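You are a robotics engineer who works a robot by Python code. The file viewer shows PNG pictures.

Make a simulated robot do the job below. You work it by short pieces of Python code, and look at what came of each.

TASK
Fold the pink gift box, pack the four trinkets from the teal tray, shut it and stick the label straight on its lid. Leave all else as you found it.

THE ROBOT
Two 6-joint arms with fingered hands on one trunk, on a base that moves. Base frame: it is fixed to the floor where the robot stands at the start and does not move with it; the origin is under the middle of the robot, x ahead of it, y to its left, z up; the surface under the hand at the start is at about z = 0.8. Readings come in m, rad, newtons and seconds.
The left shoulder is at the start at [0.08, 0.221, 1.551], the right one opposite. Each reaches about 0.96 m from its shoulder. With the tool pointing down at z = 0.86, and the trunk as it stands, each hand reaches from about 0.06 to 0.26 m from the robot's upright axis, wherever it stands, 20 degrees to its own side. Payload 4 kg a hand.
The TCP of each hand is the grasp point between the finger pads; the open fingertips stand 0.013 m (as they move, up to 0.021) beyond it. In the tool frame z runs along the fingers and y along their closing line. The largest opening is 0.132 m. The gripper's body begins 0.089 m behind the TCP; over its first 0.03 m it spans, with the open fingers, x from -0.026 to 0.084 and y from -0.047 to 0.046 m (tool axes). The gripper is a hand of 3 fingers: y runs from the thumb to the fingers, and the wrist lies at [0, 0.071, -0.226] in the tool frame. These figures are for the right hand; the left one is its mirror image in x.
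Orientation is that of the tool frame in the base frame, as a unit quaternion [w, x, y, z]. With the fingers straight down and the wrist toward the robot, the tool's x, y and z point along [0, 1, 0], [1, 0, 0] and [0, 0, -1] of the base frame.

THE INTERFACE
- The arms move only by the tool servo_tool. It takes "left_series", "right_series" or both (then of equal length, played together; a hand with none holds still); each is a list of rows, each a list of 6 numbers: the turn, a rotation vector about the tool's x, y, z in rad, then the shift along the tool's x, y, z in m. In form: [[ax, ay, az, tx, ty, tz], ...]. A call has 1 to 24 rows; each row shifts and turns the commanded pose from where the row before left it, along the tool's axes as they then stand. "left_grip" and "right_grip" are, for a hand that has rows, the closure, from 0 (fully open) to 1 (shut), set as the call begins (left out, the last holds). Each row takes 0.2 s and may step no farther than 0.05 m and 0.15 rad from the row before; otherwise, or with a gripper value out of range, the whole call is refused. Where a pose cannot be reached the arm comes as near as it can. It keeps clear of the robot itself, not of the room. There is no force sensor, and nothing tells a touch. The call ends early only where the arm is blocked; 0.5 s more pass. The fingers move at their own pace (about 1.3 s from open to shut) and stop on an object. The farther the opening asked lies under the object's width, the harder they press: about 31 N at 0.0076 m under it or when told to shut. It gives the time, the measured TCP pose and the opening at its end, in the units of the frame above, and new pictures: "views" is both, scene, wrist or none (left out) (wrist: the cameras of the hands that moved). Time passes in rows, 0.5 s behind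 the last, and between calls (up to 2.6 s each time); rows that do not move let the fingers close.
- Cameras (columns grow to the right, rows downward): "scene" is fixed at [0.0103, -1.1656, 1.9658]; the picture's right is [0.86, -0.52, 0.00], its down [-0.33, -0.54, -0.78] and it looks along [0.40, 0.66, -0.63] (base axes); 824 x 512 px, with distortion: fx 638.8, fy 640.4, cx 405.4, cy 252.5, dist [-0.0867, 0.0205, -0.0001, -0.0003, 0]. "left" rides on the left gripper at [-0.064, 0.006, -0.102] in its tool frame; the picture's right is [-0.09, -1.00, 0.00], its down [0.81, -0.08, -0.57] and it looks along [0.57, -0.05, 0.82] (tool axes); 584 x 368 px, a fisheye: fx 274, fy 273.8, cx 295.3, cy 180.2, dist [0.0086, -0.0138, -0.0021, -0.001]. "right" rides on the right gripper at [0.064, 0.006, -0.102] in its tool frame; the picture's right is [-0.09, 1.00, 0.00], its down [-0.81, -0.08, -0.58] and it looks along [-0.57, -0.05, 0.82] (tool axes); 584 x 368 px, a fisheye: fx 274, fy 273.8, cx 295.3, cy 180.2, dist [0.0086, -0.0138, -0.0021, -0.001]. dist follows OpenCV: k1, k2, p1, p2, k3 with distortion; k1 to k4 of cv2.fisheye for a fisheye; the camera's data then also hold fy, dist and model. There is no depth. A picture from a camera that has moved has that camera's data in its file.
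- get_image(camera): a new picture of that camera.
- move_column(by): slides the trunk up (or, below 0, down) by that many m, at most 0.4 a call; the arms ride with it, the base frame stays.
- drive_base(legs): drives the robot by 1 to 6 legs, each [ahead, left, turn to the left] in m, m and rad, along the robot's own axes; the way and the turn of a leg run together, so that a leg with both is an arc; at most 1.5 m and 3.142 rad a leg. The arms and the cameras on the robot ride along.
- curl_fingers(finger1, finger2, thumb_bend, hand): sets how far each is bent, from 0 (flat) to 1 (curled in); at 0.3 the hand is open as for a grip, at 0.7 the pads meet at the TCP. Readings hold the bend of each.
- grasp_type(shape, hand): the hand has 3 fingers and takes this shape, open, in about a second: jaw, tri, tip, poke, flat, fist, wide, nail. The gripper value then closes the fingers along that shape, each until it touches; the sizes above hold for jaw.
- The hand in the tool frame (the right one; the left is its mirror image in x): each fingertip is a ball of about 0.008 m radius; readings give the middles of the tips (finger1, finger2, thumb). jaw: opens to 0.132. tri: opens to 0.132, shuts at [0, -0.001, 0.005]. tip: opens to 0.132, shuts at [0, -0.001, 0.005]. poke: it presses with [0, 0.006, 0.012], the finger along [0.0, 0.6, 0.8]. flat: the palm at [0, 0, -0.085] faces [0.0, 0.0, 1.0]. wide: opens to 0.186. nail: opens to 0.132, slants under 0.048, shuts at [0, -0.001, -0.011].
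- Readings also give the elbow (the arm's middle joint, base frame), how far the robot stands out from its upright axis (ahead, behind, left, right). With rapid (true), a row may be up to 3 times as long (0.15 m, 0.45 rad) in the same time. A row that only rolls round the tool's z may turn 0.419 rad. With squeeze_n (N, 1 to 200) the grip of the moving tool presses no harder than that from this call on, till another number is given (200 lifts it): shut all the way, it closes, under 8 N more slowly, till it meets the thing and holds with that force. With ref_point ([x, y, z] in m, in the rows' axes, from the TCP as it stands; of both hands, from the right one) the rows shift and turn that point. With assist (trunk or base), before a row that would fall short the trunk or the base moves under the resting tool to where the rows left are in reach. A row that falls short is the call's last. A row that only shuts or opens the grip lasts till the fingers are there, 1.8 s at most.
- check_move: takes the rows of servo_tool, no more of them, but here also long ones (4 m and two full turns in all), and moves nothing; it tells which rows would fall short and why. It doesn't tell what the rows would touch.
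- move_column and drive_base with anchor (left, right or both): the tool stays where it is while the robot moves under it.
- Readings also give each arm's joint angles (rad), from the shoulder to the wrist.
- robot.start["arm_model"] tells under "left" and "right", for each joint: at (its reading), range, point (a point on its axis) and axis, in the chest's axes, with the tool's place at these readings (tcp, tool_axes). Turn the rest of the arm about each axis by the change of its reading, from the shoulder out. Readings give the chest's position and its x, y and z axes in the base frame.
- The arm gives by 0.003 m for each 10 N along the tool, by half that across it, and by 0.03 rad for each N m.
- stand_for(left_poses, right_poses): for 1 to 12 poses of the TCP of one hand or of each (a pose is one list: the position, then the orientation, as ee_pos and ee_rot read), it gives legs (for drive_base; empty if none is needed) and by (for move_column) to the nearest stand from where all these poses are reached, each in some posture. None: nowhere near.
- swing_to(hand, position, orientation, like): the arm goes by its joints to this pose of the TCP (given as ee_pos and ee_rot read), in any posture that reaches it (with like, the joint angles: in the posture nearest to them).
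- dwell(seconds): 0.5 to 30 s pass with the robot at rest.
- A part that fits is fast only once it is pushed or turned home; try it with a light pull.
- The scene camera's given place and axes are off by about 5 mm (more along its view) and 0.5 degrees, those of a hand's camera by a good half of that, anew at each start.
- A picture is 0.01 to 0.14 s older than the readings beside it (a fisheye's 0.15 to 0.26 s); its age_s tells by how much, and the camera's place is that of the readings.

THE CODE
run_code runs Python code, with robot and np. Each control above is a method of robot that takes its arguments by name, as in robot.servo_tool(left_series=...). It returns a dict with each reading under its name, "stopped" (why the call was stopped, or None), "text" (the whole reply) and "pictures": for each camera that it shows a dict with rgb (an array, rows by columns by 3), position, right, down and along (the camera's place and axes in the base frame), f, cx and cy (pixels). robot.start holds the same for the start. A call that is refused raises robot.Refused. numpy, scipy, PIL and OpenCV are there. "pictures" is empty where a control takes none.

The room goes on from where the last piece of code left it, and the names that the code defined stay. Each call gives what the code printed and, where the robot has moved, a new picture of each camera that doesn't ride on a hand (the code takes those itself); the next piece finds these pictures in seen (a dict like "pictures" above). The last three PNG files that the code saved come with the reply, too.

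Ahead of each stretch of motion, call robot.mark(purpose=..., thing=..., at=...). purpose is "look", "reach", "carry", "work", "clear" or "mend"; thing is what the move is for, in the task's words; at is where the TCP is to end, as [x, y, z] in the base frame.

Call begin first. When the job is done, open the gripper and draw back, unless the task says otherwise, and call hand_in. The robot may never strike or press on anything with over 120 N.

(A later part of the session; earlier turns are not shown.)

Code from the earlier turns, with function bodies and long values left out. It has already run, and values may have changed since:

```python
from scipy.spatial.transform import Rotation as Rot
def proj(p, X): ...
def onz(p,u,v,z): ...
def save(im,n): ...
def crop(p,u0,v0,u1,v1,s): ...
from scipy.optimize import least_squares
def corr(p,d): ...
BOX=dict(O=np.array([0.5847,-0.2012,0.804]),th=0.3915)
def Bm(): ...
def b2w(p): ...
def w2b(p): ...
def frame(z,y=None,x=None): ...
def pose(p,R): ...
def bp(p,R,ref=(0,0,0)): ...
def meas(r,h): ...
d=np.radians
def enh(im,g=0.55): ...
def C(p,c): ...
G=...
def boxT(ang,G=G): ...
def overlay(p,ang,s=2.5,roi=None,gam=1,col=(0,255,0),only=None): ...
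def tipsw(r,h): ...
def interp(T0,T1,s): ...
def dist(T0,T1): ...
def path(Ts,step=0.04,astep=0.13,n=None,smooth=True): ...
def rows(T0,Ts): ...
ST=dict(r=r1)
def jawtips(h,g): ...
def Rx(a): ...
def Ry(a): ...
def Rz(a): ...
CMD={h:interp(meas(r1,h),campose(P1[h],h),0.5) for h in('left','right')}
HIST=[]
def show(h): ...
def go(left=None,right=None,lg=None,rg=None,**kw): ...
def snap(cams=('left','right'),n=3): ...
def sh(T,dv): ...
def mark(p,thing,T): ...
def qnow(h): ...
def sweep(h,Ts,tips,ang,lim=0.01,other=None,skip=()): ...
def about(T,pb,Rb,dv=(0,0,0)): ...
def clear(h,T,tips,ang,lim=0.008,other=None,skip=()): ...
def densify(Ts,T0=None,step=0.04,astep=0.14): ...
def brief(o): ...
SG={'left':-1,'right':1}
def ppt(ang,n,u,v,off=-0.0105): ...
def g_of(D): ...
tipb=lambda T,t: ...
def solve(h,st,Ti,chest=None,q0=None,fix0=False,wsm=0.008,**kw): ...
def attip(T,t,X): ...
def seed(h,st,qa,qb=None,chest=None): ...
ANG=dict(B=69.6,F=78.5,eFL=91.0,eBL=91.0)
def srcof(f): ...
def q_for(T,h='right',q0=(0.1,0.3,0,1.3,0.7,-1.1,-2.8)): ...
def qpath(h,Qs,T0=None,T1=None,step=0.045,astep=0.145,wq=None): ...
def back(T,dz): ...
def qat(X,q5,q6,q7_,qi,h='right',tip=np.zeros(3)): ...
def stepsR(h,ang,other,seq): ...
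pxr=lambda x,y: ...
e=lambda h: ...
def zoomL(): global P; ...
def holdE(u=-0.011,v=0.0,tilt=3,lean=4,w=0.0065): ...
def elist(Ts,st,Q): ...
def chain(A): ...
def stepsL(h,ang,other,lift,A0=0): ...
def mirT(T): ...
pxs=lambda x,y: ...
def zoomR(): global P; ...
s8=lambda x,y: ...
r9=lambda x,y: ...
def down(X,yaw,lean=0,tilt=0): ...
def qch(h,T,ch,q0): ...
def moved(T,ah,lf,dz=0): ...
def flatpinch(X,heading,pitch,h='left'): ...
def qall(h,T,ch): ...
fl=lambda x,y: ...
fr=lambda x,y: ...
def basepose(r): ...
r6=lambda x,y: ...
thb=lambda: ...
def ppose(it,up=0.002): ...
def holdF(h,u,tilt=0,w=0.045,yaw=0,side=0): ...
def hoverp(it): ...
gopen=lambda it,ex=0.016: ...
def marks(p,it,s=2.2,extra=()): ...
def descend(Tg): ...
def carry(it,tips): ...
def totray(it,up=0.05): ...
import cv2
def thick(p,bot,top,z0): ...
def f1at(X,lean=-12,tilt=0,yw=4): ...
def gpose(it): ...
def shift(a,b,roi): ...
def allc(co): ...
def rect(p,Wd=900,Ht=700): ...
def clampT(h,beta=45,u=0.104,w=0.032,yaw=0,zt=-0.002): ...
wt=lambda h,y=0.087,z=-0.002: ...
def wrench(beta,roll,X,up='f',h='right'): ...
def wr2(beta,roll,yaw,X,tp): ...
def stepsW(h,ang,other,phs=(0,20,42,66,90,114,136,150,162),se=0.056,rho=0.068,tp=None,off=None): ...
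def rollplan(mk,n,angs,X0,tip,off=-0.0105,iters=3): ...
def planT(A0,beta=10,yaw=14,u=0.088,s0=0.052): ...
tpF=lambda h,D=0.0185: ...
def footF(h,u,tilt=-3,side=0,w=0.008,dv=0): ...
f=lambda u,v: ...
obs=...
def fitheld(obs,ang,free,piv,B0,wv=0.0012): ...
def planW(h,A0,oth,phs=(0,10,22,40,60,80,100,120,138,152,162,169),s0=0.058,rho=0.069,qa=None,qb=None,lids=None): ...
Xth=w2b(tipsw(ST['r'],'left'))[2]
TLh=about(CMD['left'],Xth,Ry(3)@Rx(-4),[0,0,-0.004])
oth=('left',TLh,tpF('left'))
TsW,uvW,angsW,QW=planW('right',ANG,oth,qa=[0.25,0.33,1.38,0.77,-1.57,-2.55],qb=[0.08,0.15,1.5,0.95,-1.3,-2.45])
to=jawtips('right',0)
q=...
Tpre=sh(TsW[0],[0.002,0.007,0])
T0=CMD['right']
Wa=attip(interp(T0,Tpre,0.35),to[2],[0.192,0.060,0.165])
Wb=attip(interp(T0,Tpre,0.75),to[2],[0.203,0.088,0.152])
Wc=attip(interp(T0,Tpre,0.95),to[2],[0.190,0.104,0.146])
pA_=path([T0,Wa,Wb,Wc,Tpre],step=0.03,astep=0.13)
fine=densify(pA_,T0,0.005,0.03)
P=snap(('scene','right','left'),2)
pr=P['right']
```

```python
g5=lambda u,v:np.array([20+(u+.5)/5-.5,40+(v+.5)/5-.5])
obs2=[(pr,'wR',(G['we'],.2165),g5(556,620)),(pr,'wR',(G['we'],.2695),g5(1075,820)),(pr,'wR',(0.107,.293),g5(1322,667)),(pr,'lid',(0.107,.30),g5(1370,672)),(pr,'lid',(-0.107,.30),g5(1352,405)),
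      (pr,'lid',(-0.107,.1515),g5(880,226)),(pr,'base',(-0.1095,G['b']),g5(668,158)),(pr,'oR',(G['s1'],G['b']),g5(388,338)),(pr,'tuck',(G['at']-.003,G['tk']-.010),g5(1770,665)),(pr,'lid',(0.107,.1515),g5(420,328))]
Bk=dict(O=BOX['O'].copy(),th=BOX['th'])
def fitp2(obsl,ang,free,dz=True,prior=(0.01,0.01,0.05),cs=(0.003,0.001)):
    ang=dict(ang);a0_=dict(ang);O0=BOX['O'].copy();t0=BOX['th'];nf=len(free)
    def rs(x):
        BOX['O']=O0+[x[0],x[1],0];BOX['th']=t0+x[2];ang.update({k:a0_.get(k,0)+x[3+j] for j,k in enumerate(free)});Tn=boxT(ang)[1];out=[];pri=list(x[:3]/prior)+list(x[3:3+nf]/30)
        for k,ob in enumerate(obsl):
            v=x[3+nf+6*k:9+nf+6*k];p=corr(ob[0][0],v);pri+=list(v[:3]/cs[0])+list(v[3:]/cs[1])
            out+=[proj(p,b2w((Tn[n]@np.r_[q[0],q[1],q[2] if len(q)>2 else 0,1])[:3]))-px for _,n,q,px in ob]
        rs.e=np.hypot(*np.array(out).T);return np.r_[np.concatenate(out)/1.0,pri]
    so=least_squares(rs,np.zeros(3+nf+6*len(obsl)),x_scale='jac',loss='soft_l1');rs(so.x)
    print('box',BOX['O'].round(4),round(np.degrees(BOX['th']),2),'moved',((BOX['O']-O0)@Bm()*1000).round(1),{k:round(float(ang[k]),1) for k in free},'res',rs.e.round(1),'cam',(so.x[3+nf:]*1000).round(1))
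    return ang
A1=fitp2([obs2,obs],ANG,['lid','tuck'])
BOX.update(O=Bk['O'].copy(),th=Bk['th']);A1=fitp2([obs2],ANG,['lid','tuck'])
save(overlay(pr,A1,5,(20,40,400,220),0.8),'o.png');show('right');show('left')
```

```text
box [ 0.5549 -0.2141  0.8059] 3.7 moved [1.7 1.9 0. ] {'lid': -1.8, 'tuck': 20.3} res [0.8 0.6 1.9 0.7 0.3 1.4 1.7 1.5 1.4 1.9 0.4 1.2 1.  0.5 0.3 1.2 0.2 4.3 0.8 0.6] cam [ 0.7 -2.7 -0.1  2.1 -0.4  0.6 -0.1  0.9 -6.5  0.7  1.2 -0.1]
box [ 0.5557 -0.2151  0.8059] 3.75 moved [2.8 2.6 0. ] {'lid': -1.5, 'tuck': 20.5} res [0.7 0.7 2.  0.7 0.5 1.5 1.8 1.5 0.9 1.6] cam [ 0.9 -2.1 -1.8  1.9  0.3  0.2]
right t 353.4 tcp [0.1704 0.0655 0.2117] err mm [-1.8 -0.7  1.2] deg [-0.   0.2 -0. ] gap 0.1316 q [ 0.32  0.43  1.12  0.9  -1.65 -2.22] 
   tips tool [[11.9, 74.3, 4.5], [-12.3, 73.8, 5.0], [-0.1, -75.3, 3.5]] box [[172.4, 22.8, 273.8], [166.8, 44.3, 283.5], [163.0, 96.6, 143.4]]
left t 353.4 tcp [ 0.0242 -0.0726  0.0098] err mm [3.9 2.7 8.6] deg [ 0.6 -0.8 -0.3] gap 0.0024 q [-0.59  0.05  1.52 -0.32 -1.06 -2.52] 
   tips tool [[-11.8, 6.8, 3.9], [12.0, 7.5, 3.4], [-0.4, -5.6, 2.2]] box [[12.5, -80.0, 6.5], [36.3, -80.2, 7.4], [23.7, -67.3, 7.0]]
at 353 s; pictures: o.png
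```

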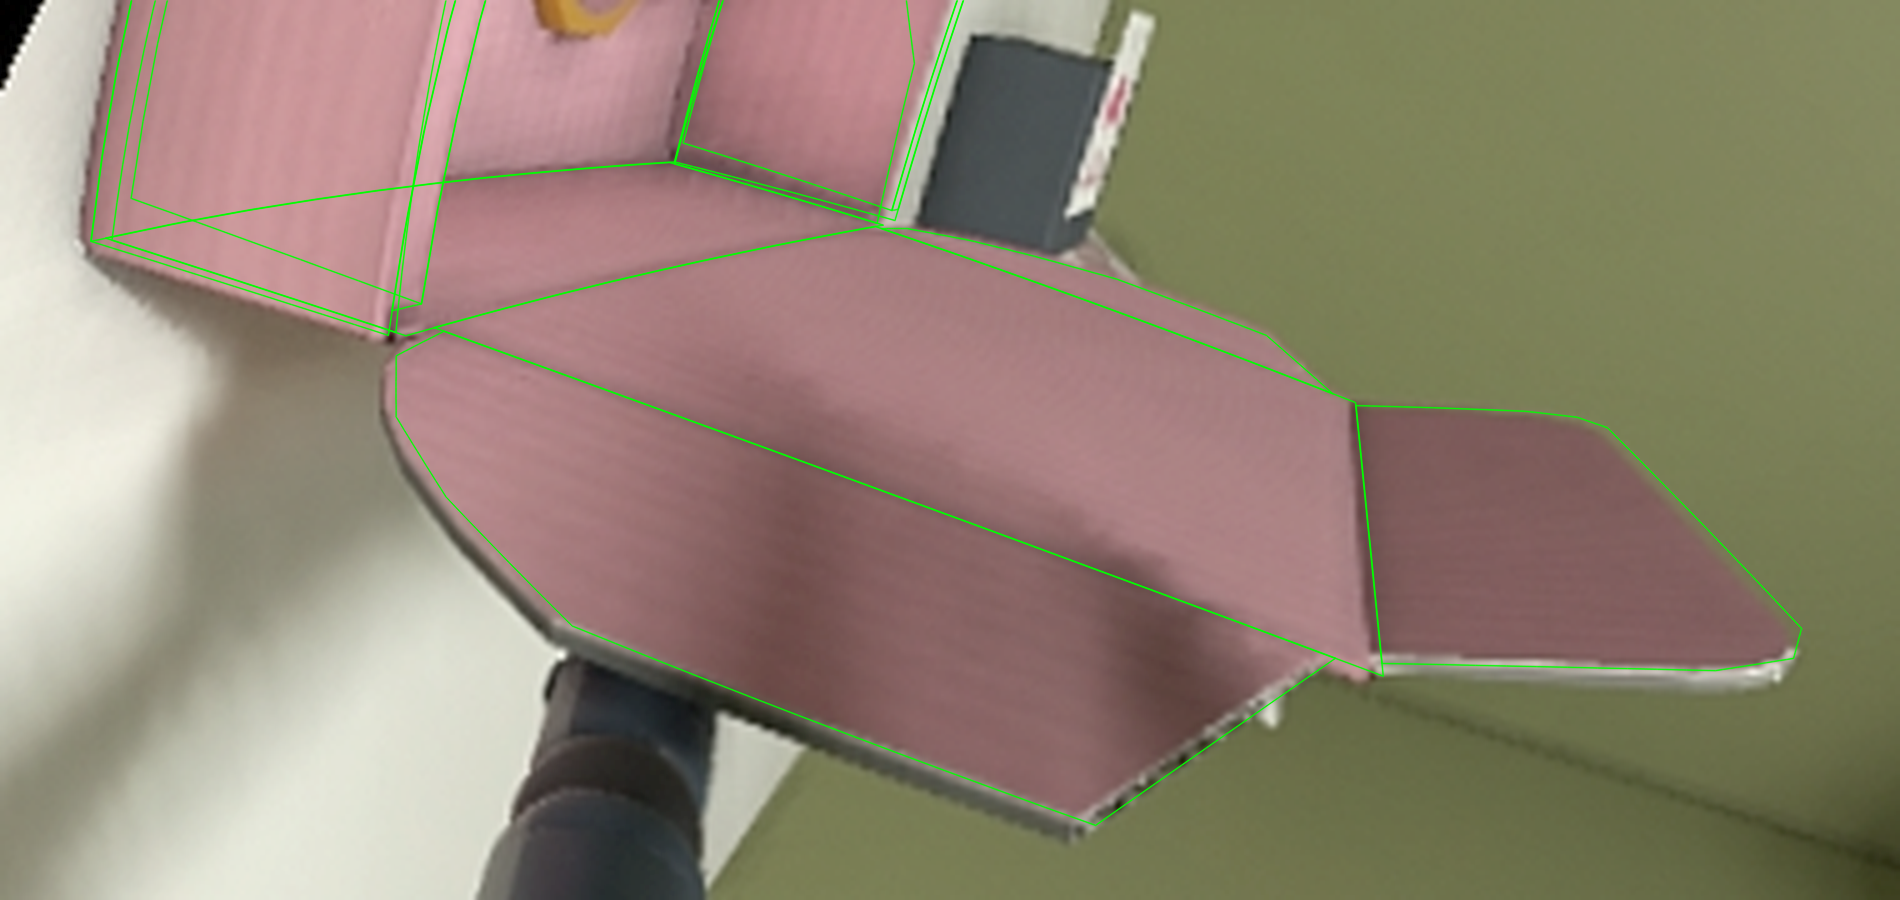

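```python
ANG=A1;oth=('left',CMD['left'],tpF('left'))
TsW,uvW,angsW,QW=planW('right',ANG,oth,qa=[0.32,0.41,1.14,0.91,-1.65,-2.22],qb=[0.22,0.18,1.08,1.46,-1.4,-1.65])
print(dist(CMD['right'],TsW[0]),[tipb(T,to[2]).round(4) for T in(CMD['right'],TsW[0])])
mark('work','right wing of the lid: fold it',TsW[-1])
r=go(right=densify(TsW[:4],CMD['right'],0.04,0.14));show('left')
P=snap(('scene','right','left'),2);save(np.hstack([overlay(P['left'],angsW[3],1.65,gam=.8),overlay(P['right'],angsW[3],1.65)]),'o.png')
```

```text
cost 0.00000 goal err 0.0001 q end [ 0.23  0.37  0.63  1.6  -1.61 -1.47] margin 0.18 max turn 0.22
    wR:th_2=2@0
(np.float64(0.02958923330054628), 0.4973600418790372) [array([0.1646, 0.097 , 0.1424]), array([0.165 , 0.0924, 0.1426])]
right t 355.5 tcp [0.1797 0.0673 0.214 ] err mm [ 1.5 -0.7  1. ] deg [ 0.2 -0.1 -0. ] gap 0.1299 q [ 0.35  0.55  0.73  1.04 -1.82 -1.88] 
   tips tool [[11.9, 74.3, 4.5], [-12.3, 73.8, 5.0], [-0.4, -73.7, 4.3]] box [[196.5, 66.7, 287.5], [193.8, 90.5, 283.9], [155.5, 56.3, 145.1]]
left t 355.5 tcp [ 0.0236 -0.0736  0.0097] err mm [3.4 1.6 8.5] deg [ 0.5 -0.7 -0.3] gap 0.0022 q [-0.59  0.04  1.52 -0.32 -1.06 -2.52] 
   tips tool [[-12.8, 6.6, 5.3], [12.2, 7.9, 4.8], [0.5, -4.9, 1.2]] box [[11.0, -81.0, 5.0], [36.0, -81.8, 6.0], [24.0, -68.9, 8.0]]
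at 356 s; pictures: scene, o.png
```

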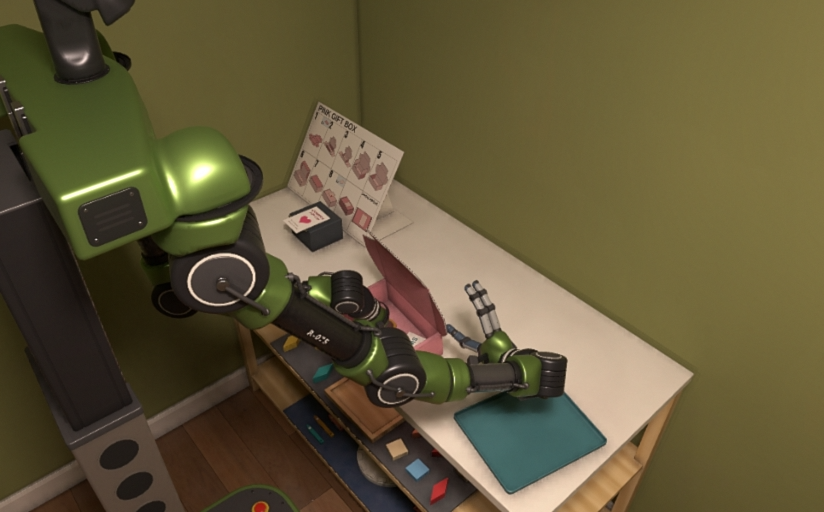

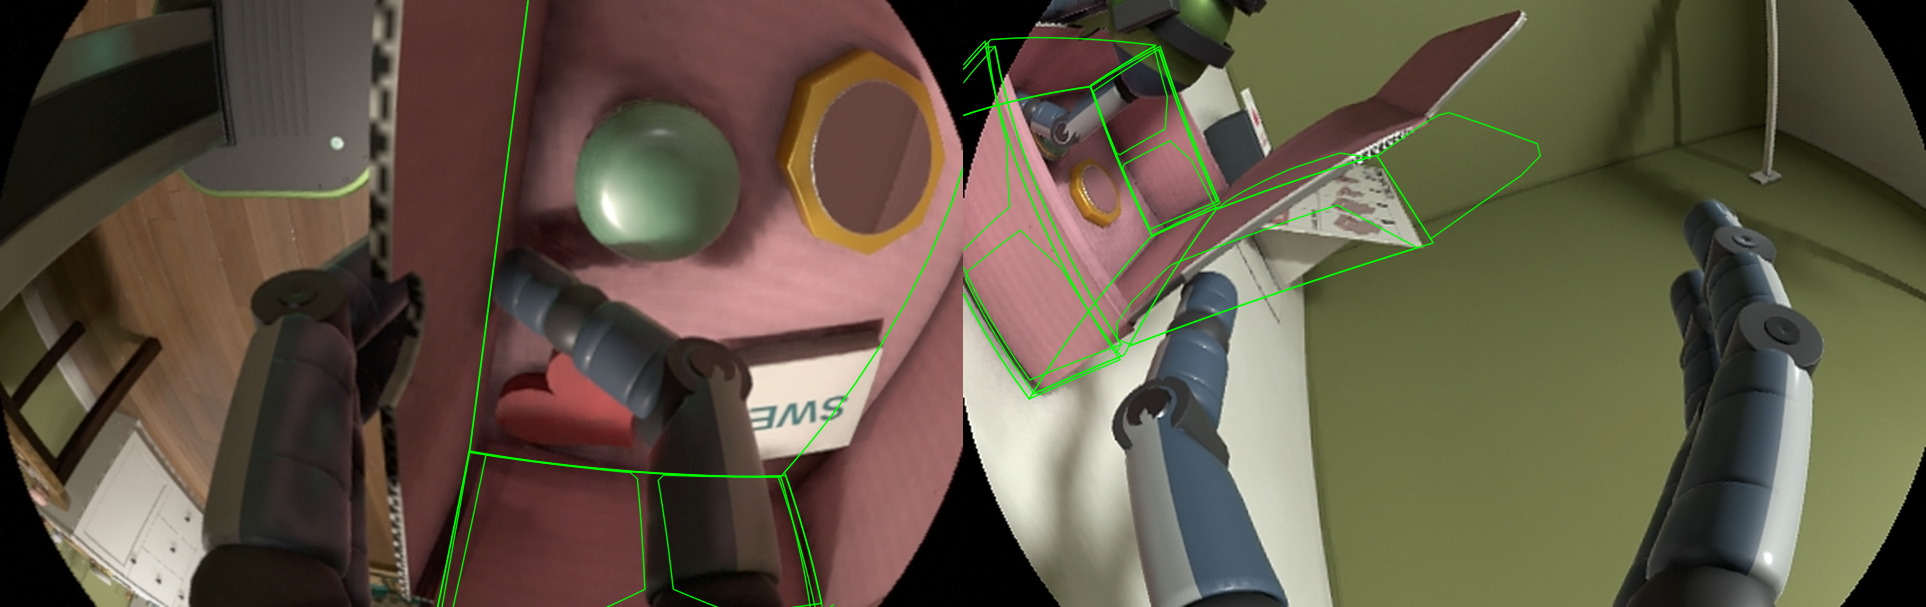

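```python
pr=P['right'];save(enh(crop(pr,0,0,380,260,5),0.75),'r.png');save(overlay(P['scene'],ANG,6,(320,210,500,400)),'s.png')
```

```text
at 356 s; pictures: r.png, s.png
```

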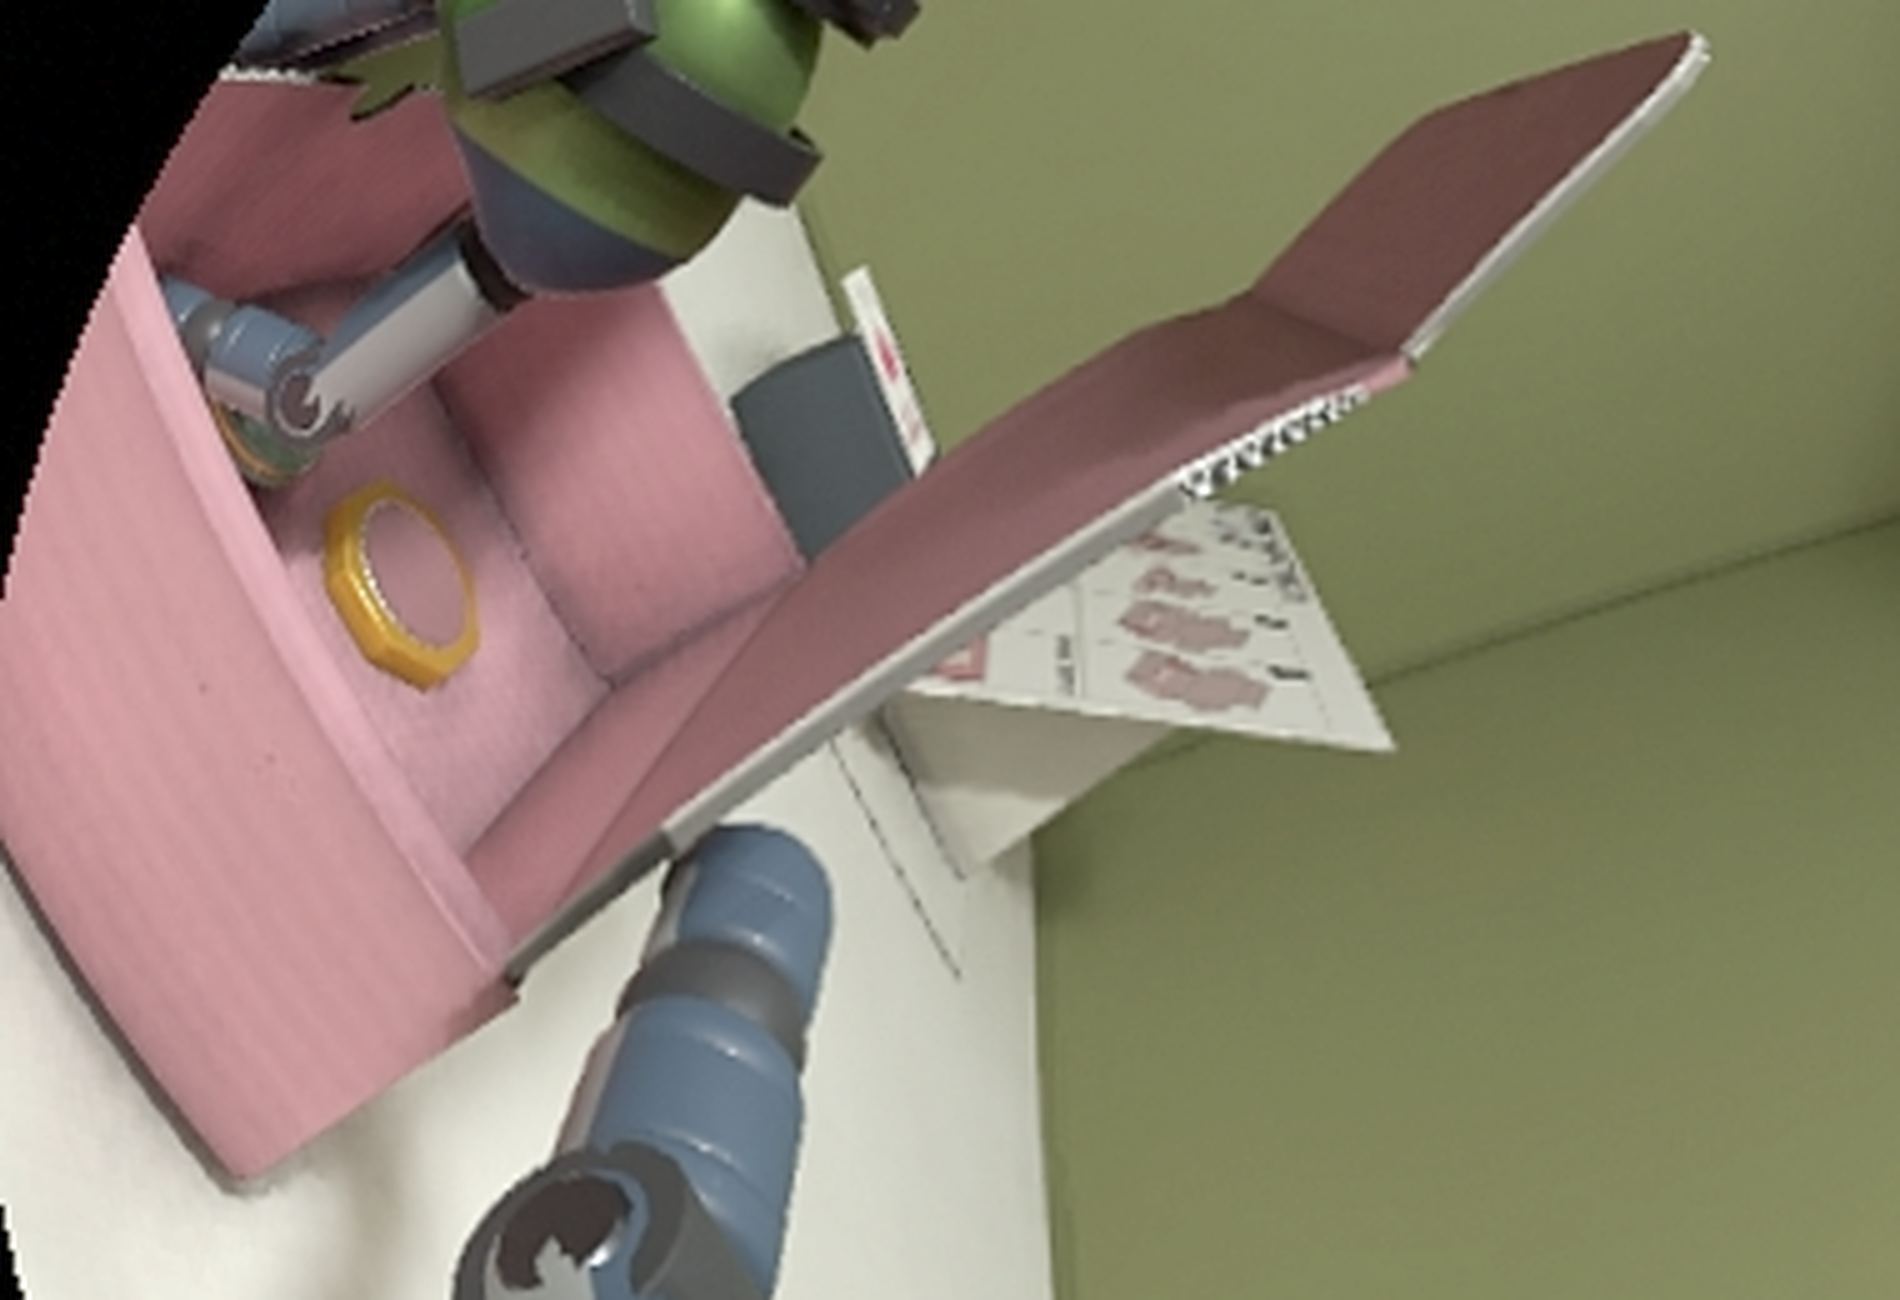

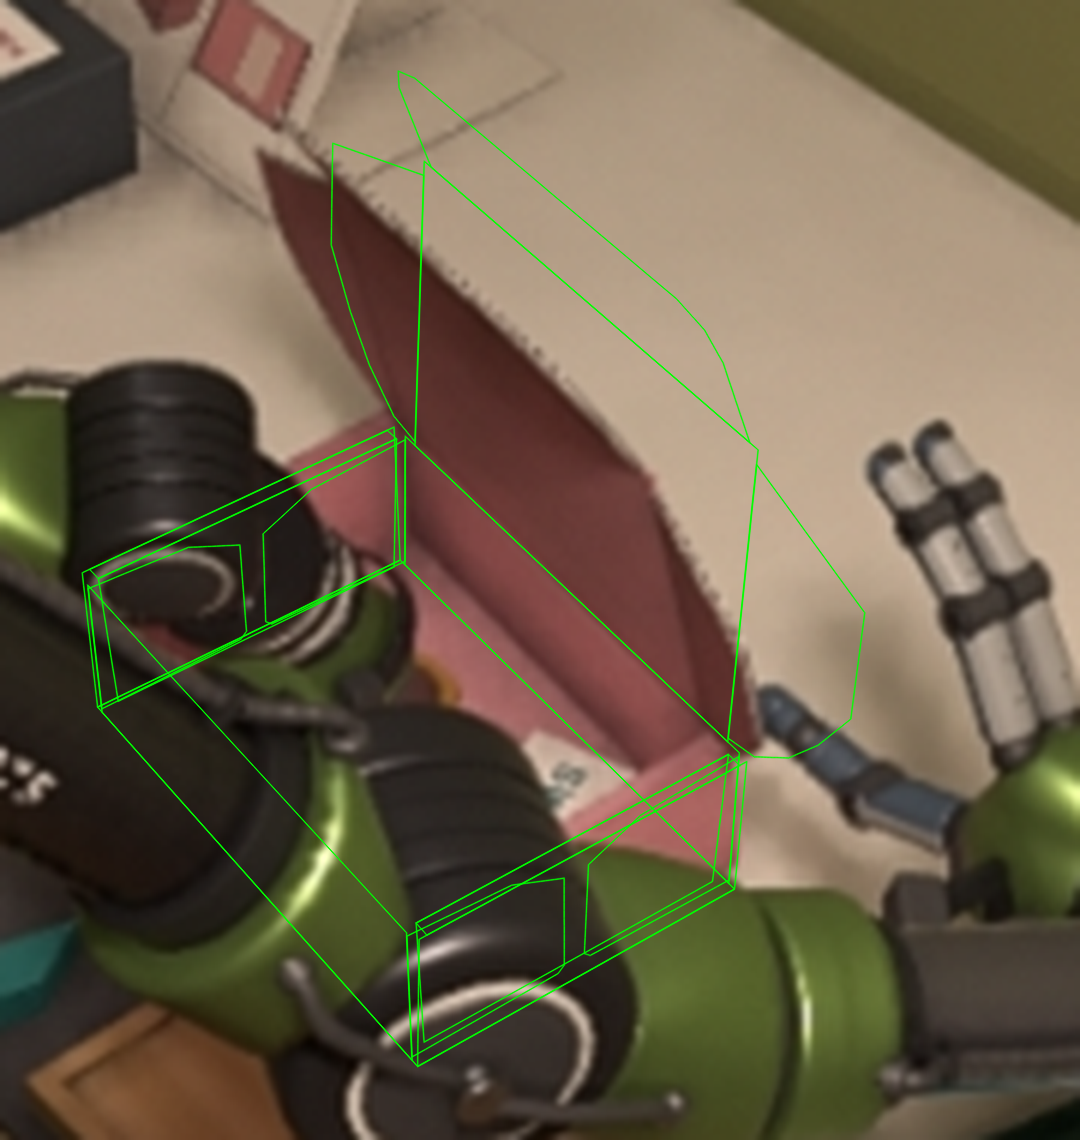

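```python
def fitp3(obsl,ang,free,keep=False,cs=(0.003,0.001),prior=(0.01,0.01,0.05,0.2),piv=(0,-0.0785,-0.0025)):
    ang=dict(ang);a0_=dict(ang);O0=BOX['O'].copy();t0=BOX['th'];nf=len(free);piv=np.array(piv)
    def rs(x):
        BOX['O']=O0+[x[0],x[1],0];BOX['th']=t0+x[2];ang.update({k:a0_.get(k,0)+x[4+j] for j,k in enumerate(free)});Tn=boxT(ang)[1];out=[];pri=list(x[:4]/prior)+list(x[4:4+nf]/30);Rt_=Rx(np.degrees(x[3]))
        for k,ob in enumerate(obsl):
            v=x[4+nf+6*k:10+nf+6*k];p=corr(ob[0][0],v);pri+=list(v[:3]/cs[0])+list(v[3:]/cs[1])
            out+=[proj(p,b2w(piv+Rt_@((Tn[n]@np.r_[q[0],q[1],q[2] if len(q)>2 else 0,1])[:3]-piv)))-px for _,n,q,px in ob]
        rs.e=np.hypot(*np.array(out).T);return np.r_[np.concatenate(out)/1.0,pri]
    so=least_squares(rs,np.zeros(4+nf+6*len(obsl)),x_scale='jac',loss='soft_l1');rs(so.x)
    print('box',BOX['O'].round(4),round(np.degrees(BOX['th']),2),'moved',((BOX['O']-O0)@Bm()*1000).round(1),'tip %.1f'%np.degrees(so.x[3]),{k:round(float(ang[k]),1) for k in free},'res',rs.e.round(1))
    if not keep: BOX.update(O=O0,th=t0)
    return ang
def pk(s,u0=0,v0=0): return lambda u,v:np.array([u0+(u+.5)/s-.5,v0+(v+.5)/s-.5])
g=pk(5);gs=pk(6,320,210);ps=P['scene']
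o3=[(pr,'wR',(G['we'],.2165),g(668,832)),(pr,'wR',(G['we'],.2695),g(1176,474)),(pr,'lid',(0.107,.30),g(1402,355)),(pr,'lid',(-0.107,.30),g(1252,293)),(pr,'tuck',(G['at']-.003,G['tk']-.01),g(1680,48)),
    (pr,'base',(-0.1095,G['b']),g(612,685)),(pr,'lid',(-0.107,.1515),g(800,575)),(pr,'base',(0.1205,G['b'],-0.0025),g(243,1178)),(pr,'oR',(G['s1'],G['b'],-0.0025),g(517,997))]
s3=[(ps,'wL',(-G['we'],.2695),gs(260,149)),(ps,'wR',(G['we'],.2165),gs(760,748)),(ps,'lid',(0.107,.3),gs(652,482)),(ps,'lid',(-0.107,.1515),gs(400,415))]
A3=fitp3([o3,s3],dict(ANG,lid=12,wR=5),['lid','tuck','wR','B'])
A3=fitp3([o3],dict(ANG,lid=12,wR=5),['lid','tuck','wR','B'])
```

```text
box [ 0.555  -0.2134  0.8059] 3.43 moved [-1.8 -0.6  0. ] tip 5.7 {'lid': 7.3, 'tuck': 20.0, 'wR': 11.5, 'B': 89.9} res [2.4 0.4 1.5 1.5 0.5 2.  1.1 1.8 0.9 1.3 1.3 0.6 1.7]
box [ 0.554  -0.2135  0.8059] 3.84 moved [-1.8 -1.7  0. ] tip 5.8 {'lid': 7.6, 'tuck': 19.8, 'wR': 11.8, 'B': 89.6} res [2.5 0.6 1.5 2.2 0.5 1.6 0.8 1.6 0.7]
at 356 s; pictures: none, as the robot has not moved
```

```python
tpO=lambda h:np.array([jawtips(h,0.99)[0],jawtips(h,0.99)[1],jawtips(h,0)[2]])
Mleft=meas(ST['r'],'left');R=Rx(-2)@frame([0,0,-1],y=[0,-1,0])
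TLn=bp([0.021,0.0035,0.008],R,tpO('left')[2]);print([tipb(TLn,t).round(4) for t in tpO('left')],w2b(TLn[:3,3]),w2b(CMD['left'][:3,3]),w2b(Mleft[:3,3]))
oth=('left',TLn,tpO('left'))
Rnow=CMD['right'][:3,:3].copy();print((Bm().T@Rnow).round(2))
def planW2(h,A0,Rs,phs,lids,s0=0.058,rho=0.067,oth=None,q0=None,quiet=False):
    from scipy.spatial.transform import Slerp
    s=SG[h];n='w'+h[0].upper();t=jawtips(h,0);sl=Slerp([r_[0] for r_ in Rs],Rot.from_matrix([r_[1] for r_ in Rs]))
    angs=[dict(A0,**{n:p,'lid':l}) for p,l in zip(phs,lids)]
    mk=lambda i,X:attip(pose(np.zeros(3),sl(phs[i]).as_matrix()),t[2],X)
    Ts,uv=rollplan(mk,n,angs,(s*(G['al']+s0),0.1515+rho),t[2]);q=q0
    if not quiet:
        for T,a,u_ in zip(Ts,angs,uv):
            q,_=q_for(T,h,q);print(a[n],a['lid'],u_.round(4),tipb(T,t[2]).round(4),q.round(2),brief(clear(h,T,t,a,0.03,oth,skip=('B','base','eBR','eBL','iR','iL','oR','oL'))))
    return Ts,uv,angs
phs=[0,8,15,22,32,45,62,80,100,120,138,152,162,169];lids=[-1.5,4.5,9,10,7,4,2,0,-2,-4,-6,-7,-8,-8]
Rend=Bm()@Rx(12)@Rz(-14)@Bm().T@Rnow
TsW,uvW,angsW=planW2('right',ANG,[(0,Rnow),(40,Rnow),(170,Rend)],phs,lids,oth=oth,q0=qnow('right'))
```

```text
[array([ 0.009 , -0.0801,  0.0099]), array([ 0.033 , -0.0801,  0.0099]), array([0.021 , 0.0035, 0.008 ])] [ 0.021  -0.0713  0.0146] [ 0.0202 -0.0753  0.0012] [ 0.0236 -0.0736  0.0097]
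[[ 0.08  0.27 -0.96]
 [-0.99  0.16 -0.04]
 [ 0.14  0.95  0.28]]
0 -1.5 [0.165  0.2185] [0.165  0.0923 0.1406] [ 0.35  0.82  0.21  1.   -1.68 -2.08] wR:th_2=2@None
8 4.5 [0.1639 0.2177] [0.1648 0.0773 0.1404] [ 0.36  0.91 -0.01  0.99 -1.63 -2.2 ] wR:th_tip=2@None
15 9 [0.1629 0.217 ] [0.1637 0.0654 0.1385] [ 0.36  0.97 -0.16  0.98 -1.58 -2.28] wR:th_tip=2@None
22 10 [0.1619 0.2169] [0.1619 0.0579 0.1371] [ 0.36  1.   -0.23  0.98 -1.56 -2.32] wR:th_tip=2@None
32 7 [0.1605 0.2173] [0.158  0.0526 0.1376] [ 0.36  1.02 -0.29  0.98 -1.53 -2.34] wR:th_tip=3@None
45 4 [0.1588 0.2177] [0.151  0.0462 0.1388] [ 0.35  1.06 -0.38  1.   -1.49 -2.39] wR:th_tip=2@None
62 2 [0.1567 0.2179] [0.1396 0.0388 0.14  ] [ 0.34  1.1  -0.52  1.05 -1.42 -2.48] wR:th_tip=3@None
80 0 [0.1544 0.2181] [0.1256 0.0351 0.1416] [ 0.33  1.14 -0.62  1.12 -1.36 -2.56] wR:th_tip=3@None
100 -2 [0.1519 0.218 ] [0.1095 0.0363 0.1431] [ 0.3   1.16 -0.69  1.19 -1.31 -2.63] wR:th_tip=2@None
120 -4 [0.1494 0.2178] [0.0949 0.0428 0.144 ] [ 0.27  1.16 -0.73  1.27 -1.27 -2.69] wR:th_tip=2@None
138 -6 [0.1472 0.2174] [0.0842 0.0525 0.1439] [ 0.25  1.16 -0.74  1.34 -1.25 -2.72] lid:th_2=26@None wR:th_tip=3@None
152 -7 [0.1454 0.2172] [0.078  0.0609 0.143 ] [ 0.23  1.16 -0.73  1.39 -1.23 -2.74] lid:th_2=19@None tuck:f2_tip=29@None wR:th_tip=2@None
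162 -8 [0.1442 0.2169] [0.0749 0.0679 0.1421] [ 0.23  1.15 -0.72  1.42 -1.22 -2.75] lid:th_2=13@None tuck:f2_tip=27@None wR:th_tip=2@None
169 -8 [0.1433 0.2168] [0.0733 0.072  0.1414] [ 0.22  1.14 -0.72  1.44 -1.22 -2.76] lid:th_2=9@None tuck:f2_tip=24@None wR:th_tip=2@None
at 356 s; pictures: none, as the robot has not moved
```

```python
def Rw_(h,beta,roll,yaw):
    R=Bm().T@wr2(beta,roll,yaw,[0,0,0],[0,0,0])[:3,:3]
    if h=='left': M=np.diag([-1.,1,1]);R=M@R@M
    return Bm()@R
def evalR(h,R,a,s_,oth,q0):
    t=jawtips(h,0);n='w'+h[0].upper();T=attip(pose(np.zeros(3),R),t[2],ppt(a,n,SG[h]*(G['al']+s_),0.1515+0.067));q,_=q_for(T,h,q0)
    c=clear(h,T,t,a,0.06,oth,skip=('B','base','eBR','eBL','iR','iL','oR','oL','eFR','eFL','table','disp'))
    g=lambda f:min([v for k,v in c.items() if f(k)]+[60])
    return q.round(2),g(lambda k:k.startswith('hand')),g(lambda k:k.startswith(n) and 'tip' not in k),g(lambda k:k.startswith(('lid','tuck')) and not k.endswith(('th_tip','th_2')))
for beta in(-5,10,25):
    for roll in(20,35,50):
        for yaw in(-20,-5,10):
            R=Rw_('right',beta,roll,yaw)
            a=evalR('right',R,dict(ANG,wR=0),0.058,oth,[0.3,0.4,1.2,0.9,-1.65,-2.2]);b=evalR('right',R,dict(ANG,wR=165,lid=-8),0.037,oth,[0.2,0.2,1.2,1.1,-1.5,-2.0]);c=evalR('right',R,dict(ANG,wR=120,lid=-3),0.042,oth,[0.2,0.2,1.2,1.1,-1.5,-2.0])
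            print(beta,roll,yaw,a,'|',b,c[1])
```

```text
-5 20 -20 (array([ 0.32,  0.68,  0.62,  0.92, -1.71, -2.42]), 60, 3, 60) | (array([ 0.17,  0.5 ,  0.94,  0.97, -1.67, -2.22]), 60, 1, 1) 60
-5 20 -5 (array([ 0.35,  0.42,  1.06,  0.99, -1.63, -2.14]), 60, 2, 60) | (array([ 0.18,  0.29,  1.26,  1.  , -1.53, -1.99]), 60, 3, 10) 60
-5 20 10 (array([ 0.36,  0.22,  1.35,  1.  , -1.47, -1.93]), 60, 0, 60) | (array([ 0.17,  0.11,  1.5 ,  0.97, -1.33, -1.79]), 60, 5, 18) 60
-5 35 -20 (array([ 0.35,  0.58,  0.75,  1.03, -1.66, -2.61]), 60, 3, 60) | (array([ 0.19,  0.42,  1.03,  1.07, -1.59, -2.44]), 60, 2, 3) 60
-5 35 -5 (array([ 0.37,  0.34,  1.14,  1.08, -1.53, -2.37]), 60, 1, 60) | (array([ 0.2 ,  0.21,  1.33,  1.08, -1.41, -2.24]), 60, 3, 11) 59
-5 35 10 (array([ 0.37,  0.14,  1.41,  1.07, -1.33, -2.18]), 60, -1, 60) | (array([ 0.16,  0.03,  1.55,  1.03, -1.17, -2.05]), 51, 5, 20) 41
-5 50 -20 (array([ 0.37,  0.53,  0.76,  1.16, -1.61, -2.86]), 60, 3, 60) | (array([ 0.21,  0.36,  1.04,  1.2 , -1.51, -2.7 ]), 60, 2, 4) 60
-5 50 -5 (array([ 0.39,  0.28,  1.15,  1.21, -1.44, -2.64]), 60, 1, 60) | (array([ 0.21,  0.15,  1.34,  1.2 , -1.29, -2.52]), 42, 4, 13) 46
-5 50 10 (array([ 0.38,  0.09,  1.41,  1.2 , -1.21, -2.48]), 60, -1, 60) | (array([ 0.16, -0.03,  1.55,  1.16, -1.01, -2.36]), 19, 5, 21) 17
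10 20 -20 (array([ 0.28,  0.47,  1.15,  0.76, -1.72, -2.18]), 60, 2, 50) | (array([ 0.11,  0.36,  1.32,  0.77, -1.65, -2.02]), 60, 2, 6) 60
10 20 -5 (array([ 0.29,  0.3 ,  1.4 ,  0.76, -1.6 , -1.95]), 60, 1, 38) | (array([ 0.11,  0.21,  1.54,  0.73, -1.51, -1.78]), 60, 4, 14) 60
10 20 10 (array([ 0.27,  0.15,  1.6 ,  0.71, -1.46, -1.71]), 60, -2, 27) | (array([ 0.06,  0.07,  1.71,  0.64, -1.35, -1.53]), 60, 5, 22) 60
10 35 -20 (array([ 0.32,  0.36,  1.25,  0.89, -1.59, -2.38]), 60, 2, 60) | (array([ 0.14,  0.25,  1.41,  0.88, -1.49, -2.22]), 55, 3, 9) 47
10 35 -5 (array([ 0.32,  0.19,  1.49,  0.86, -1.43, -2.16]), 60, 0, 60) | (array([ 0.12,  0.09,  1.62,  0.81, -1.31, -2.  ]), 45, 4, 18) 32
10 35 10 (array([ 0.28,  0.03,  1.68,  0.77, -1.23, -1.92]), 60, -3, 44) | (array([ 0.04, -0.05,  1.77,  0.66, -1.09, -1.72]), 46, 6, 25) 28
10 50 -20 (array([ 0.36,  0.28,  1.26,  1.06, -1.47, -2.63]), 60, 1, 60) | (array([ 0.18,  0.16,  1.43,  1.03, -1.34, -2.49]), 36, 3, 12) 39
10 50 -5 (array([ 0.35,  0.1 ,  1.5 ,  1.02, -1.26, -2.43]), 60, -1, 60) | (array([ 0.13, -0.  ,  1.63,  0.95, -1.09, -2.28]), 14, 5, 20) 11
10 50 10 (array([ 0.28, -0.06,  1.68,  0.91, -1.  , -2.21]), 60, -4, 60) | (array([ 0.02, -0.14,  1.77,  0.75, -0.82, -1.98]), 10, 6, 28) -5
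25 20 -20 (array([ 0.2 ,  0.35,  1.45,  0.55, -1.68, -2.04]), 60, 2, 28) | (array([ 0.02,  0.28,  1.56,  0.52, -1.63, -1.86]), 60, 3, 11) 42
25 20 -5 (array([ 0.19,  0.23,  1.62,  0.5 , -1.59, -1.78]), 60, -1, 10) | (array([-0.01,  0.17,  1.71,  0.44, -1.53, -1.6 ]), 60, 4, 18) 49
25 20 10 (array([ 0.15,  0.13,  1.75,  0.4 , -1.49, -1.51]), 60, -3, -7) | (array([-0.08,  0.08,  1.82,  0.31, -1.44, -1.3 ]), 57, 5, 25) 60
25 35 -20 (array([ 0.25,  0.21,  1.56,  0.68, -1.49, -2.2 ]), 60, 1, 60) | (array([ 0.05,  0.13,  1.67,  0.62, -1.4 , -2.03]), 31, 4, 16) 17
25 35 -5 (array([ 0.21,  0.08,  1.73,  0.58, -1.34, -1.94]), 60, -2, 44) | (array([-0.01,  0.02,  1.81,  0.46, -1.25, -1.73]), 38, 5, 23) 15
25 35 10 (array([ 0.13, -0.02,  1.85,  0.4 , -1.2 , -1.63]), 60, -5, 27) | (array([-0.12, -0.07,  1.9 ,  0.23, -1.13, -1.37]), 42, 6, 29) 26
25 50 -20 (array([ 0.31,  0.11,  1.58,  0.87, -1.29, -2.45]), 60, -1, 60) | (array([ 0.09,  0.01,  1.7 ,  0.79, -1.15, -2.27]), 5, 5, 19) 3
25 50 -5 (array([ 0.24, -0.04,  1.74,  0.73, -1.07, -2.19]), 60, -4, 60) | (array([-0.01, -0.11,  1.83,  0.56, -0.92, -1.94]), 4, 6, 27) -12
25 50 10 (array([ 0.12, -0.15,  1.85,  0.46, -0.85, -1.8 ]), 55, -7, 60) | (array([-0.17, -0.18,  1.9 ,  0.15, -0.77, -1.42]), 11, 7, 33) -7
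at 356 s; pictures: none, as the robot has not moved
```

```python
Dh=0.094;tpH=lambda h:jawtips(h,g_of(Dh))
TLn=bp([0.019,0.002,0.008],Rx(-2)@frame([0,0,-1],y=[0,-1,0]),tpH('left')[2]);oth=('left',TLn,tpH('left'))
print([tipb(TLn,t).round(4) for t in tpH('left')],brief(clear('left',TLn,tpH('left'),ANG,0.015)),q_for(TLn,'left',qnow('left')))
R0_,R1_=Rw_('right',8,21,-15),Rw_('right',5,20,-3)
TsW,uvW,angsW=planW2('right',ANG,[(0,R0_),(40,R0_),(170,R1_)],phs,lids,oth=oth,q0=[0.29,0.41,1.24,0.77,-1.66,-2.12])
pl=C(HIST[-2][1]['left'],'left');im=enh(crop(pl,0,0,584,368,2.5),0.7).copy()
m=proj(pl,b2w(np.array([[0.019+0.008*np.cos(a),0.002+0.008*np.sin(a),0.008] for a in np.linspace(0,6.3,25)])));cv2.polylines(im,[((m+.5)*2.5*8-4).astype(np.int32)],False,(255,255,0),1,cv2.LINE_AA,3);save(im,'l.png')
```

```text
[array([ 0.007 , -0.092 ,  0.0103]), array([ 0.031 , -0.092 ,  0.0103]), array([0.019, 0.002, 0.008])] base:th_tip=0@None F:f1_0=4@None table:th_tip=2@None (array([-0.5739,  0.0632,  1.519 , -0.3494, -0.9979, -2.5363]), np.float64(1.791733428291309e-11))
0 -1.5 [0.165  0.2185] [0.165  0.0923 0.1406] [ 0.29  0.42  1.2   0.8  -1.68 -2.14] wR:th_2=2@None
8 4.5 [0.1639 0.2177] [0.1648 0.0773 0.1404] [ 0.3   0.37  1.27  0.8  -1.7  -2.13] wR:th_tip=2@None
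15 9 [0.1629 0.217 ] [0.1637 0.0654 0.1385] [ 0.3   0.34  1.31  0.81 -1.71 -2.12] wR:th_tip=2@None
22 10 [0.1619 0.2169] [0.1619 0.0579 0.1371] [ 0.3   0.32  1.34  0.81 -1.71 -2.11] wR:th_tip=2@None
32 7 [0.1605 0.2173] [0.158  0.0526 0.1376] [ 0.3   0.3   1.37  0.81 -1.72 -2.1 ] wR:th_tip=3@None
45 4 [0.1588 0.2176] [0.151  0.0462 0.1387] [ 0.29  0.27  1.41  0.81 -1.71 -2.08] wR:th_tip=2@None
62 2 [0.1566 0.2177] [0.1396 0.0388 0.1398] [ 0.27  0.23  1.46  0.82 -1.69 -2.04] wR:th_tip=3@None
80 0 [0.1543 0.2178] [0.1256 0.0353 0.1413] [ 0.25  0.2   1.51  0.82 -1.67 -1.99] wR:th_tip=3@None
100 -2 [0.1517 0.2177] [0.1096 0.0365 0.1428] [ 0.21  0.18  1.53  0.82 -1.63 -1.94] wR:th_tip=2@None
120 -4 [0.1492 0.2175] [0.095  0.043  0.1437] [ 0.18  0.18  1.53  0.82 -1.59 -1.9 ] wR:th_tip=3@None
138 -6 [0.1469 0.2173] [0.0844 0.0527 0.1438] [ 0.16  0.19  1.52  0.82 -1.55 -1.86] lid:th_2=26@None wR:th_tip=2@None
152 -7 [0.1451 0.2172] [0.0783 0.0611 0.143 ] [ 0.14  0.2   1.5   0.82 -1.52 -1.84] lid:th_2=19@None wR:th_tip=2@None
162 -8 [0.1438 0.2171] [0.0753 0.068  0.1423] [ 0.14  0.21  1.48  0.82 -1.5  -1.83] lid:th_2=13@None wR:th_tip=2@None
169 -8 [0.1429 0.2171] [0.0738 0.0722 0.1416] [ 0.13  0.21  1.47  0.82 -1.49 -1.83] lid:th_2=9@None wR:th_tip=2@None
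at 356 s; pictures: l.png
```

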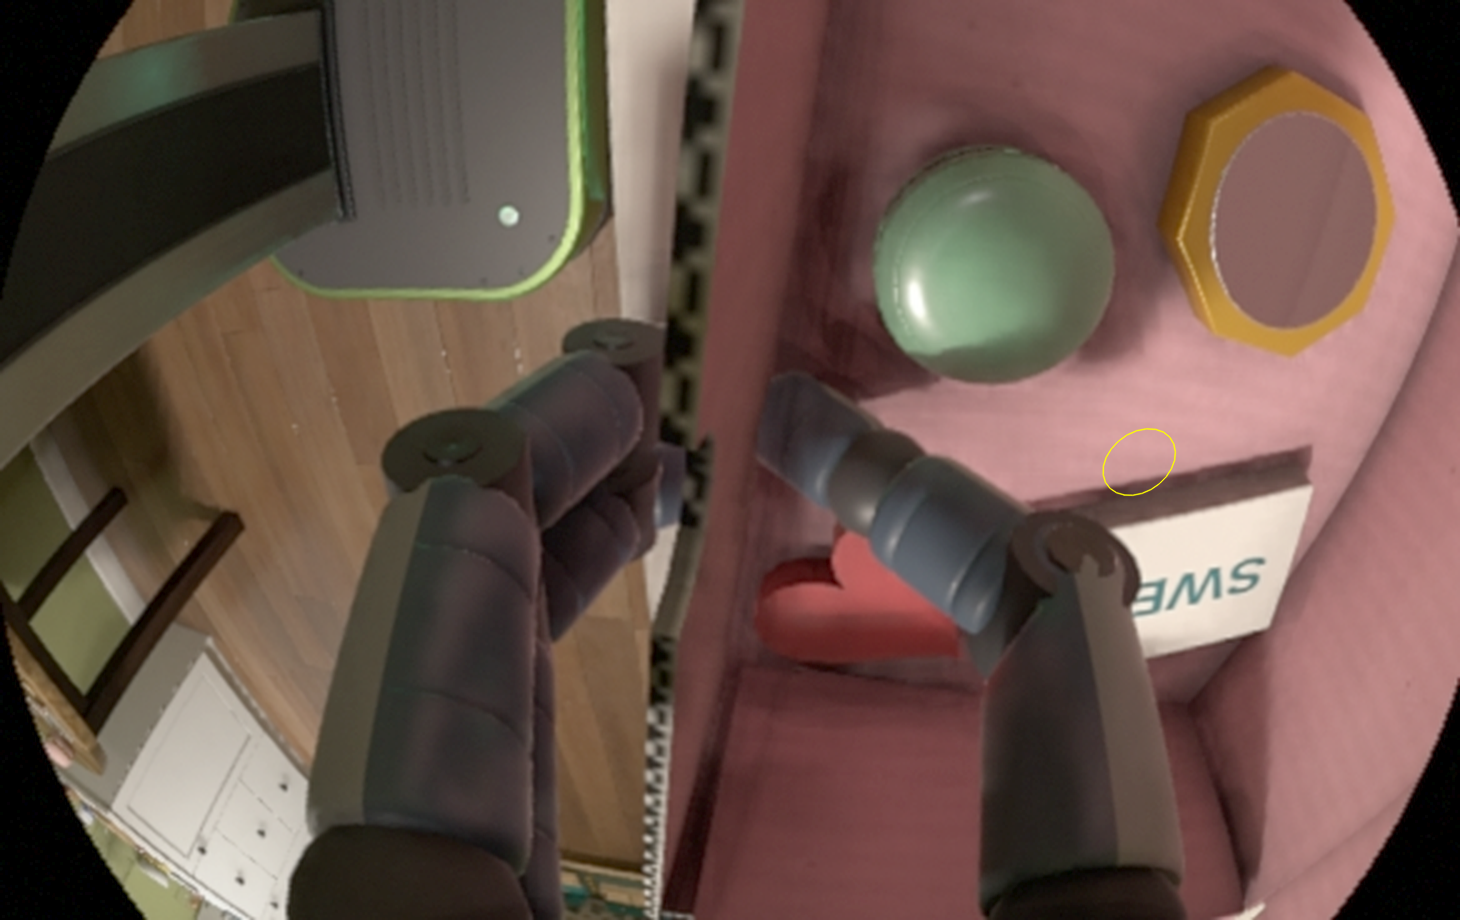

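```python
for nm,u,v,z in(('sweet',1150,480,0),('sweet',1310,447,0),('sweet',1050,500,0),('mirror',1290,356,.0094),('mirror',1210,333,.0094),('mac',1040,372,.011),('mac',1112,270,.011)): print(nm,w2b(onz(pl,u/2.5,v/2.5,0.8059+z)).round(4))
T0=CMD['right'];Tpre=sh(TsW[0],[0.001,0.007,0])
bk=[attip(T0,to[2],X) for X in([0.1595,0.068,0.142],[0.163,0.080,0.1425],[0.165,0.092,0.142])]
bk+=[attip(interp(T0,Tpre,s),to[2],[0.166,0.100,0.141]) for s in(0.22,0.45,0.66,0.85)]+[Tpre]
print(dist(T0,Tpre),brief(sweep('right',bk[3:],to,ANG,0.015)))
txt=robot.check_move(right_series=rows(T0,bk))['text'];print(txt)
```

```text
sweet [0.0278 0.0128 0.    ]
sweet [0.0113 0.0541 0.    ]
sweet [ 0.037  -0.0089  0.    ]
mirror [-0.0111  0.0252  0.0094]
mirror [-0.0108  0.004   0.0094]
mac [ 0.0031 -0.0269  0.011 ]
mac [-0.0173 -0.0204  0.011 ]
(np.float64(0.012274162737577598), 0.668155161965857) wR:th_2=9@4
right hand would fall short: row 3 (row 3: the arm is stretched; short by 0.008 m and 0.0 rad; another posture of the arm reaches the last pose; with assist the robot looks for a place from which the rows are in reach)
right fingertips at the last pose, as now bent (base frame): [[0.599, -0.374, 1.08], [0.62, -0.367, 1.089], [0.666, -0.374, 0.948]]
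at 356 s; pictures: scene
```

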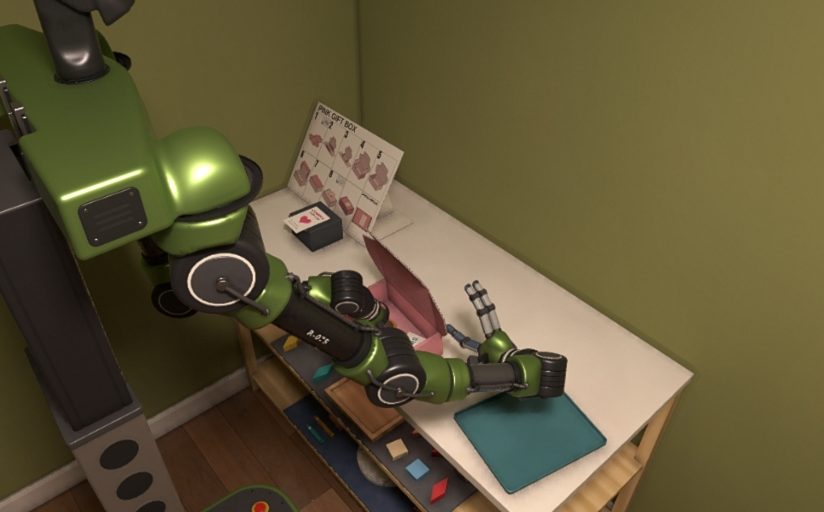

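```python
bk=[attip(interp(T0,Tpre,s),to[2],X) for s,X in((0.15,[0.159,0.066,0.142]),(0.35,[0.162,0.076,0.142]),(0.55,[0.164,0.086,0.1415]),(0.78,[0.166,0.095,0.141]))]+[Tpre]
txt=robot.check_move(right_series=rows(T0,bk))['text'];print(txt,brief(sweep('right',bk[3:],to,ANG,0.015)))
if txt.startswith('every'):
    mark('mend','box tipped: ease off the right wing and hold the floor',Tpre)
    r=go(right=bk)
    TLn=bp([0.013,0.004,0.008],Rx(-2)@frame([0,0,-1],y=[0,-1,0]),tpH('left')[2]);L0=CMD['left']
    Ls=[sh(L0,[0.002,0.001,0.007]),sh(interp(L0,TLn,0.15),[0,0,0.022]),sh(interp(L0,TLn,0.55),[0,0,0.026]),sh(interp(L0,TLn,0.9),[0,0,0.018]),sh(TLn,[0,0,0.008])]
    print([w2b(T[:3,3]).round(3) for T in Ls])
    P=snap(('scene','right','left'),2);save(np.hstack([overlay(P['left'],ANG,1.65,gam=.8),overlay(P['right'],ANG,1.65)]),'o.png');show('left')
```

```text
every row is in reach
right fingertips at the last pose, as now bent (base frame): [[0.599, -0.374, 1.08], [0.62, -0.367, 1.089], [0.666, -0.374, 0.948]] wR:th_2=5@0
Traceback (most recent call last):
  File "code277", line 5, in <module>
    r=go(right=bk)
  File "code19", line 22, in go
    r=robot.servo_tool(**args);note_r(r)
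Refused: row 4 steps farther than a row can; nothing moved
at 356 s; pictures: scene
```

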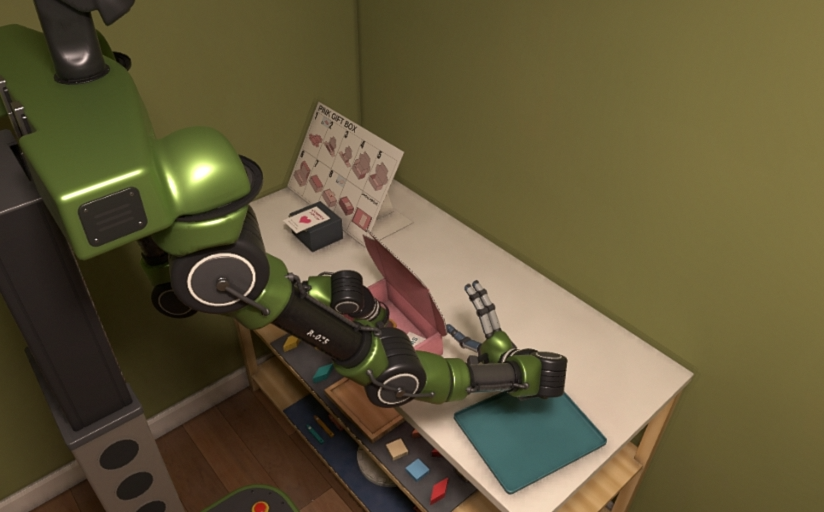

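```python
bk=[attip(interp(T0,Tpre,s),to[2],X) for s,X in((0.18,[0.159,0.066,0.142]),(0.38,[0.162,0.076,0.142]),(0.59,[0.164,0.086,0.1415]),(0.80,[0.166,0.095,0.141]))]+[Tpre]
r=go(right=bk)
P=snap(('scene','right','left'),2);save(np.hstack([overlay(P['left'],ANG,1.65,gam=.8),overlay(P['right'],ANG,1.65)]),'o.png');show('left')
```

```text
right t 357.2 tcp [0.1683 0.0719 0.2114] err mm [1.6 0.2 0.9] deg [-0.1  0.2  0.1] gap 0.1317 q [ 0.29  0.44  1.16  0.81 -1.67 -2.14] 
   tips tool [[11.9, 74.3, 4.5], [-12.3, 73.8, 5.0], [0.0, -75.5, 4.2]] box [[164.0, 32.1, 275.3], [157.7, 54.0, 283.4], [167.2, 99.5, 141.0]]
left t 357.2 tcp [ 0.0233 -0.0725  0.0102] err mm [3.  2.8 9. ] deg [ 0.5 -0.7 -0.3] gap 0.0021 q [-0.59  0.05  1.52 -0.32 -1.06 -2.52] 
   tips tool [[-12.8, 6.6, 5.3], [12.6, 8.1, 3.1], [0.2, -6.0, 1.7]] box [[10.6, -79.9, 5.5], [36.0, -80.7, 8.2], [23.4, -66.8, 7.8]]
at 357 s; pictures: scene, o.png
```

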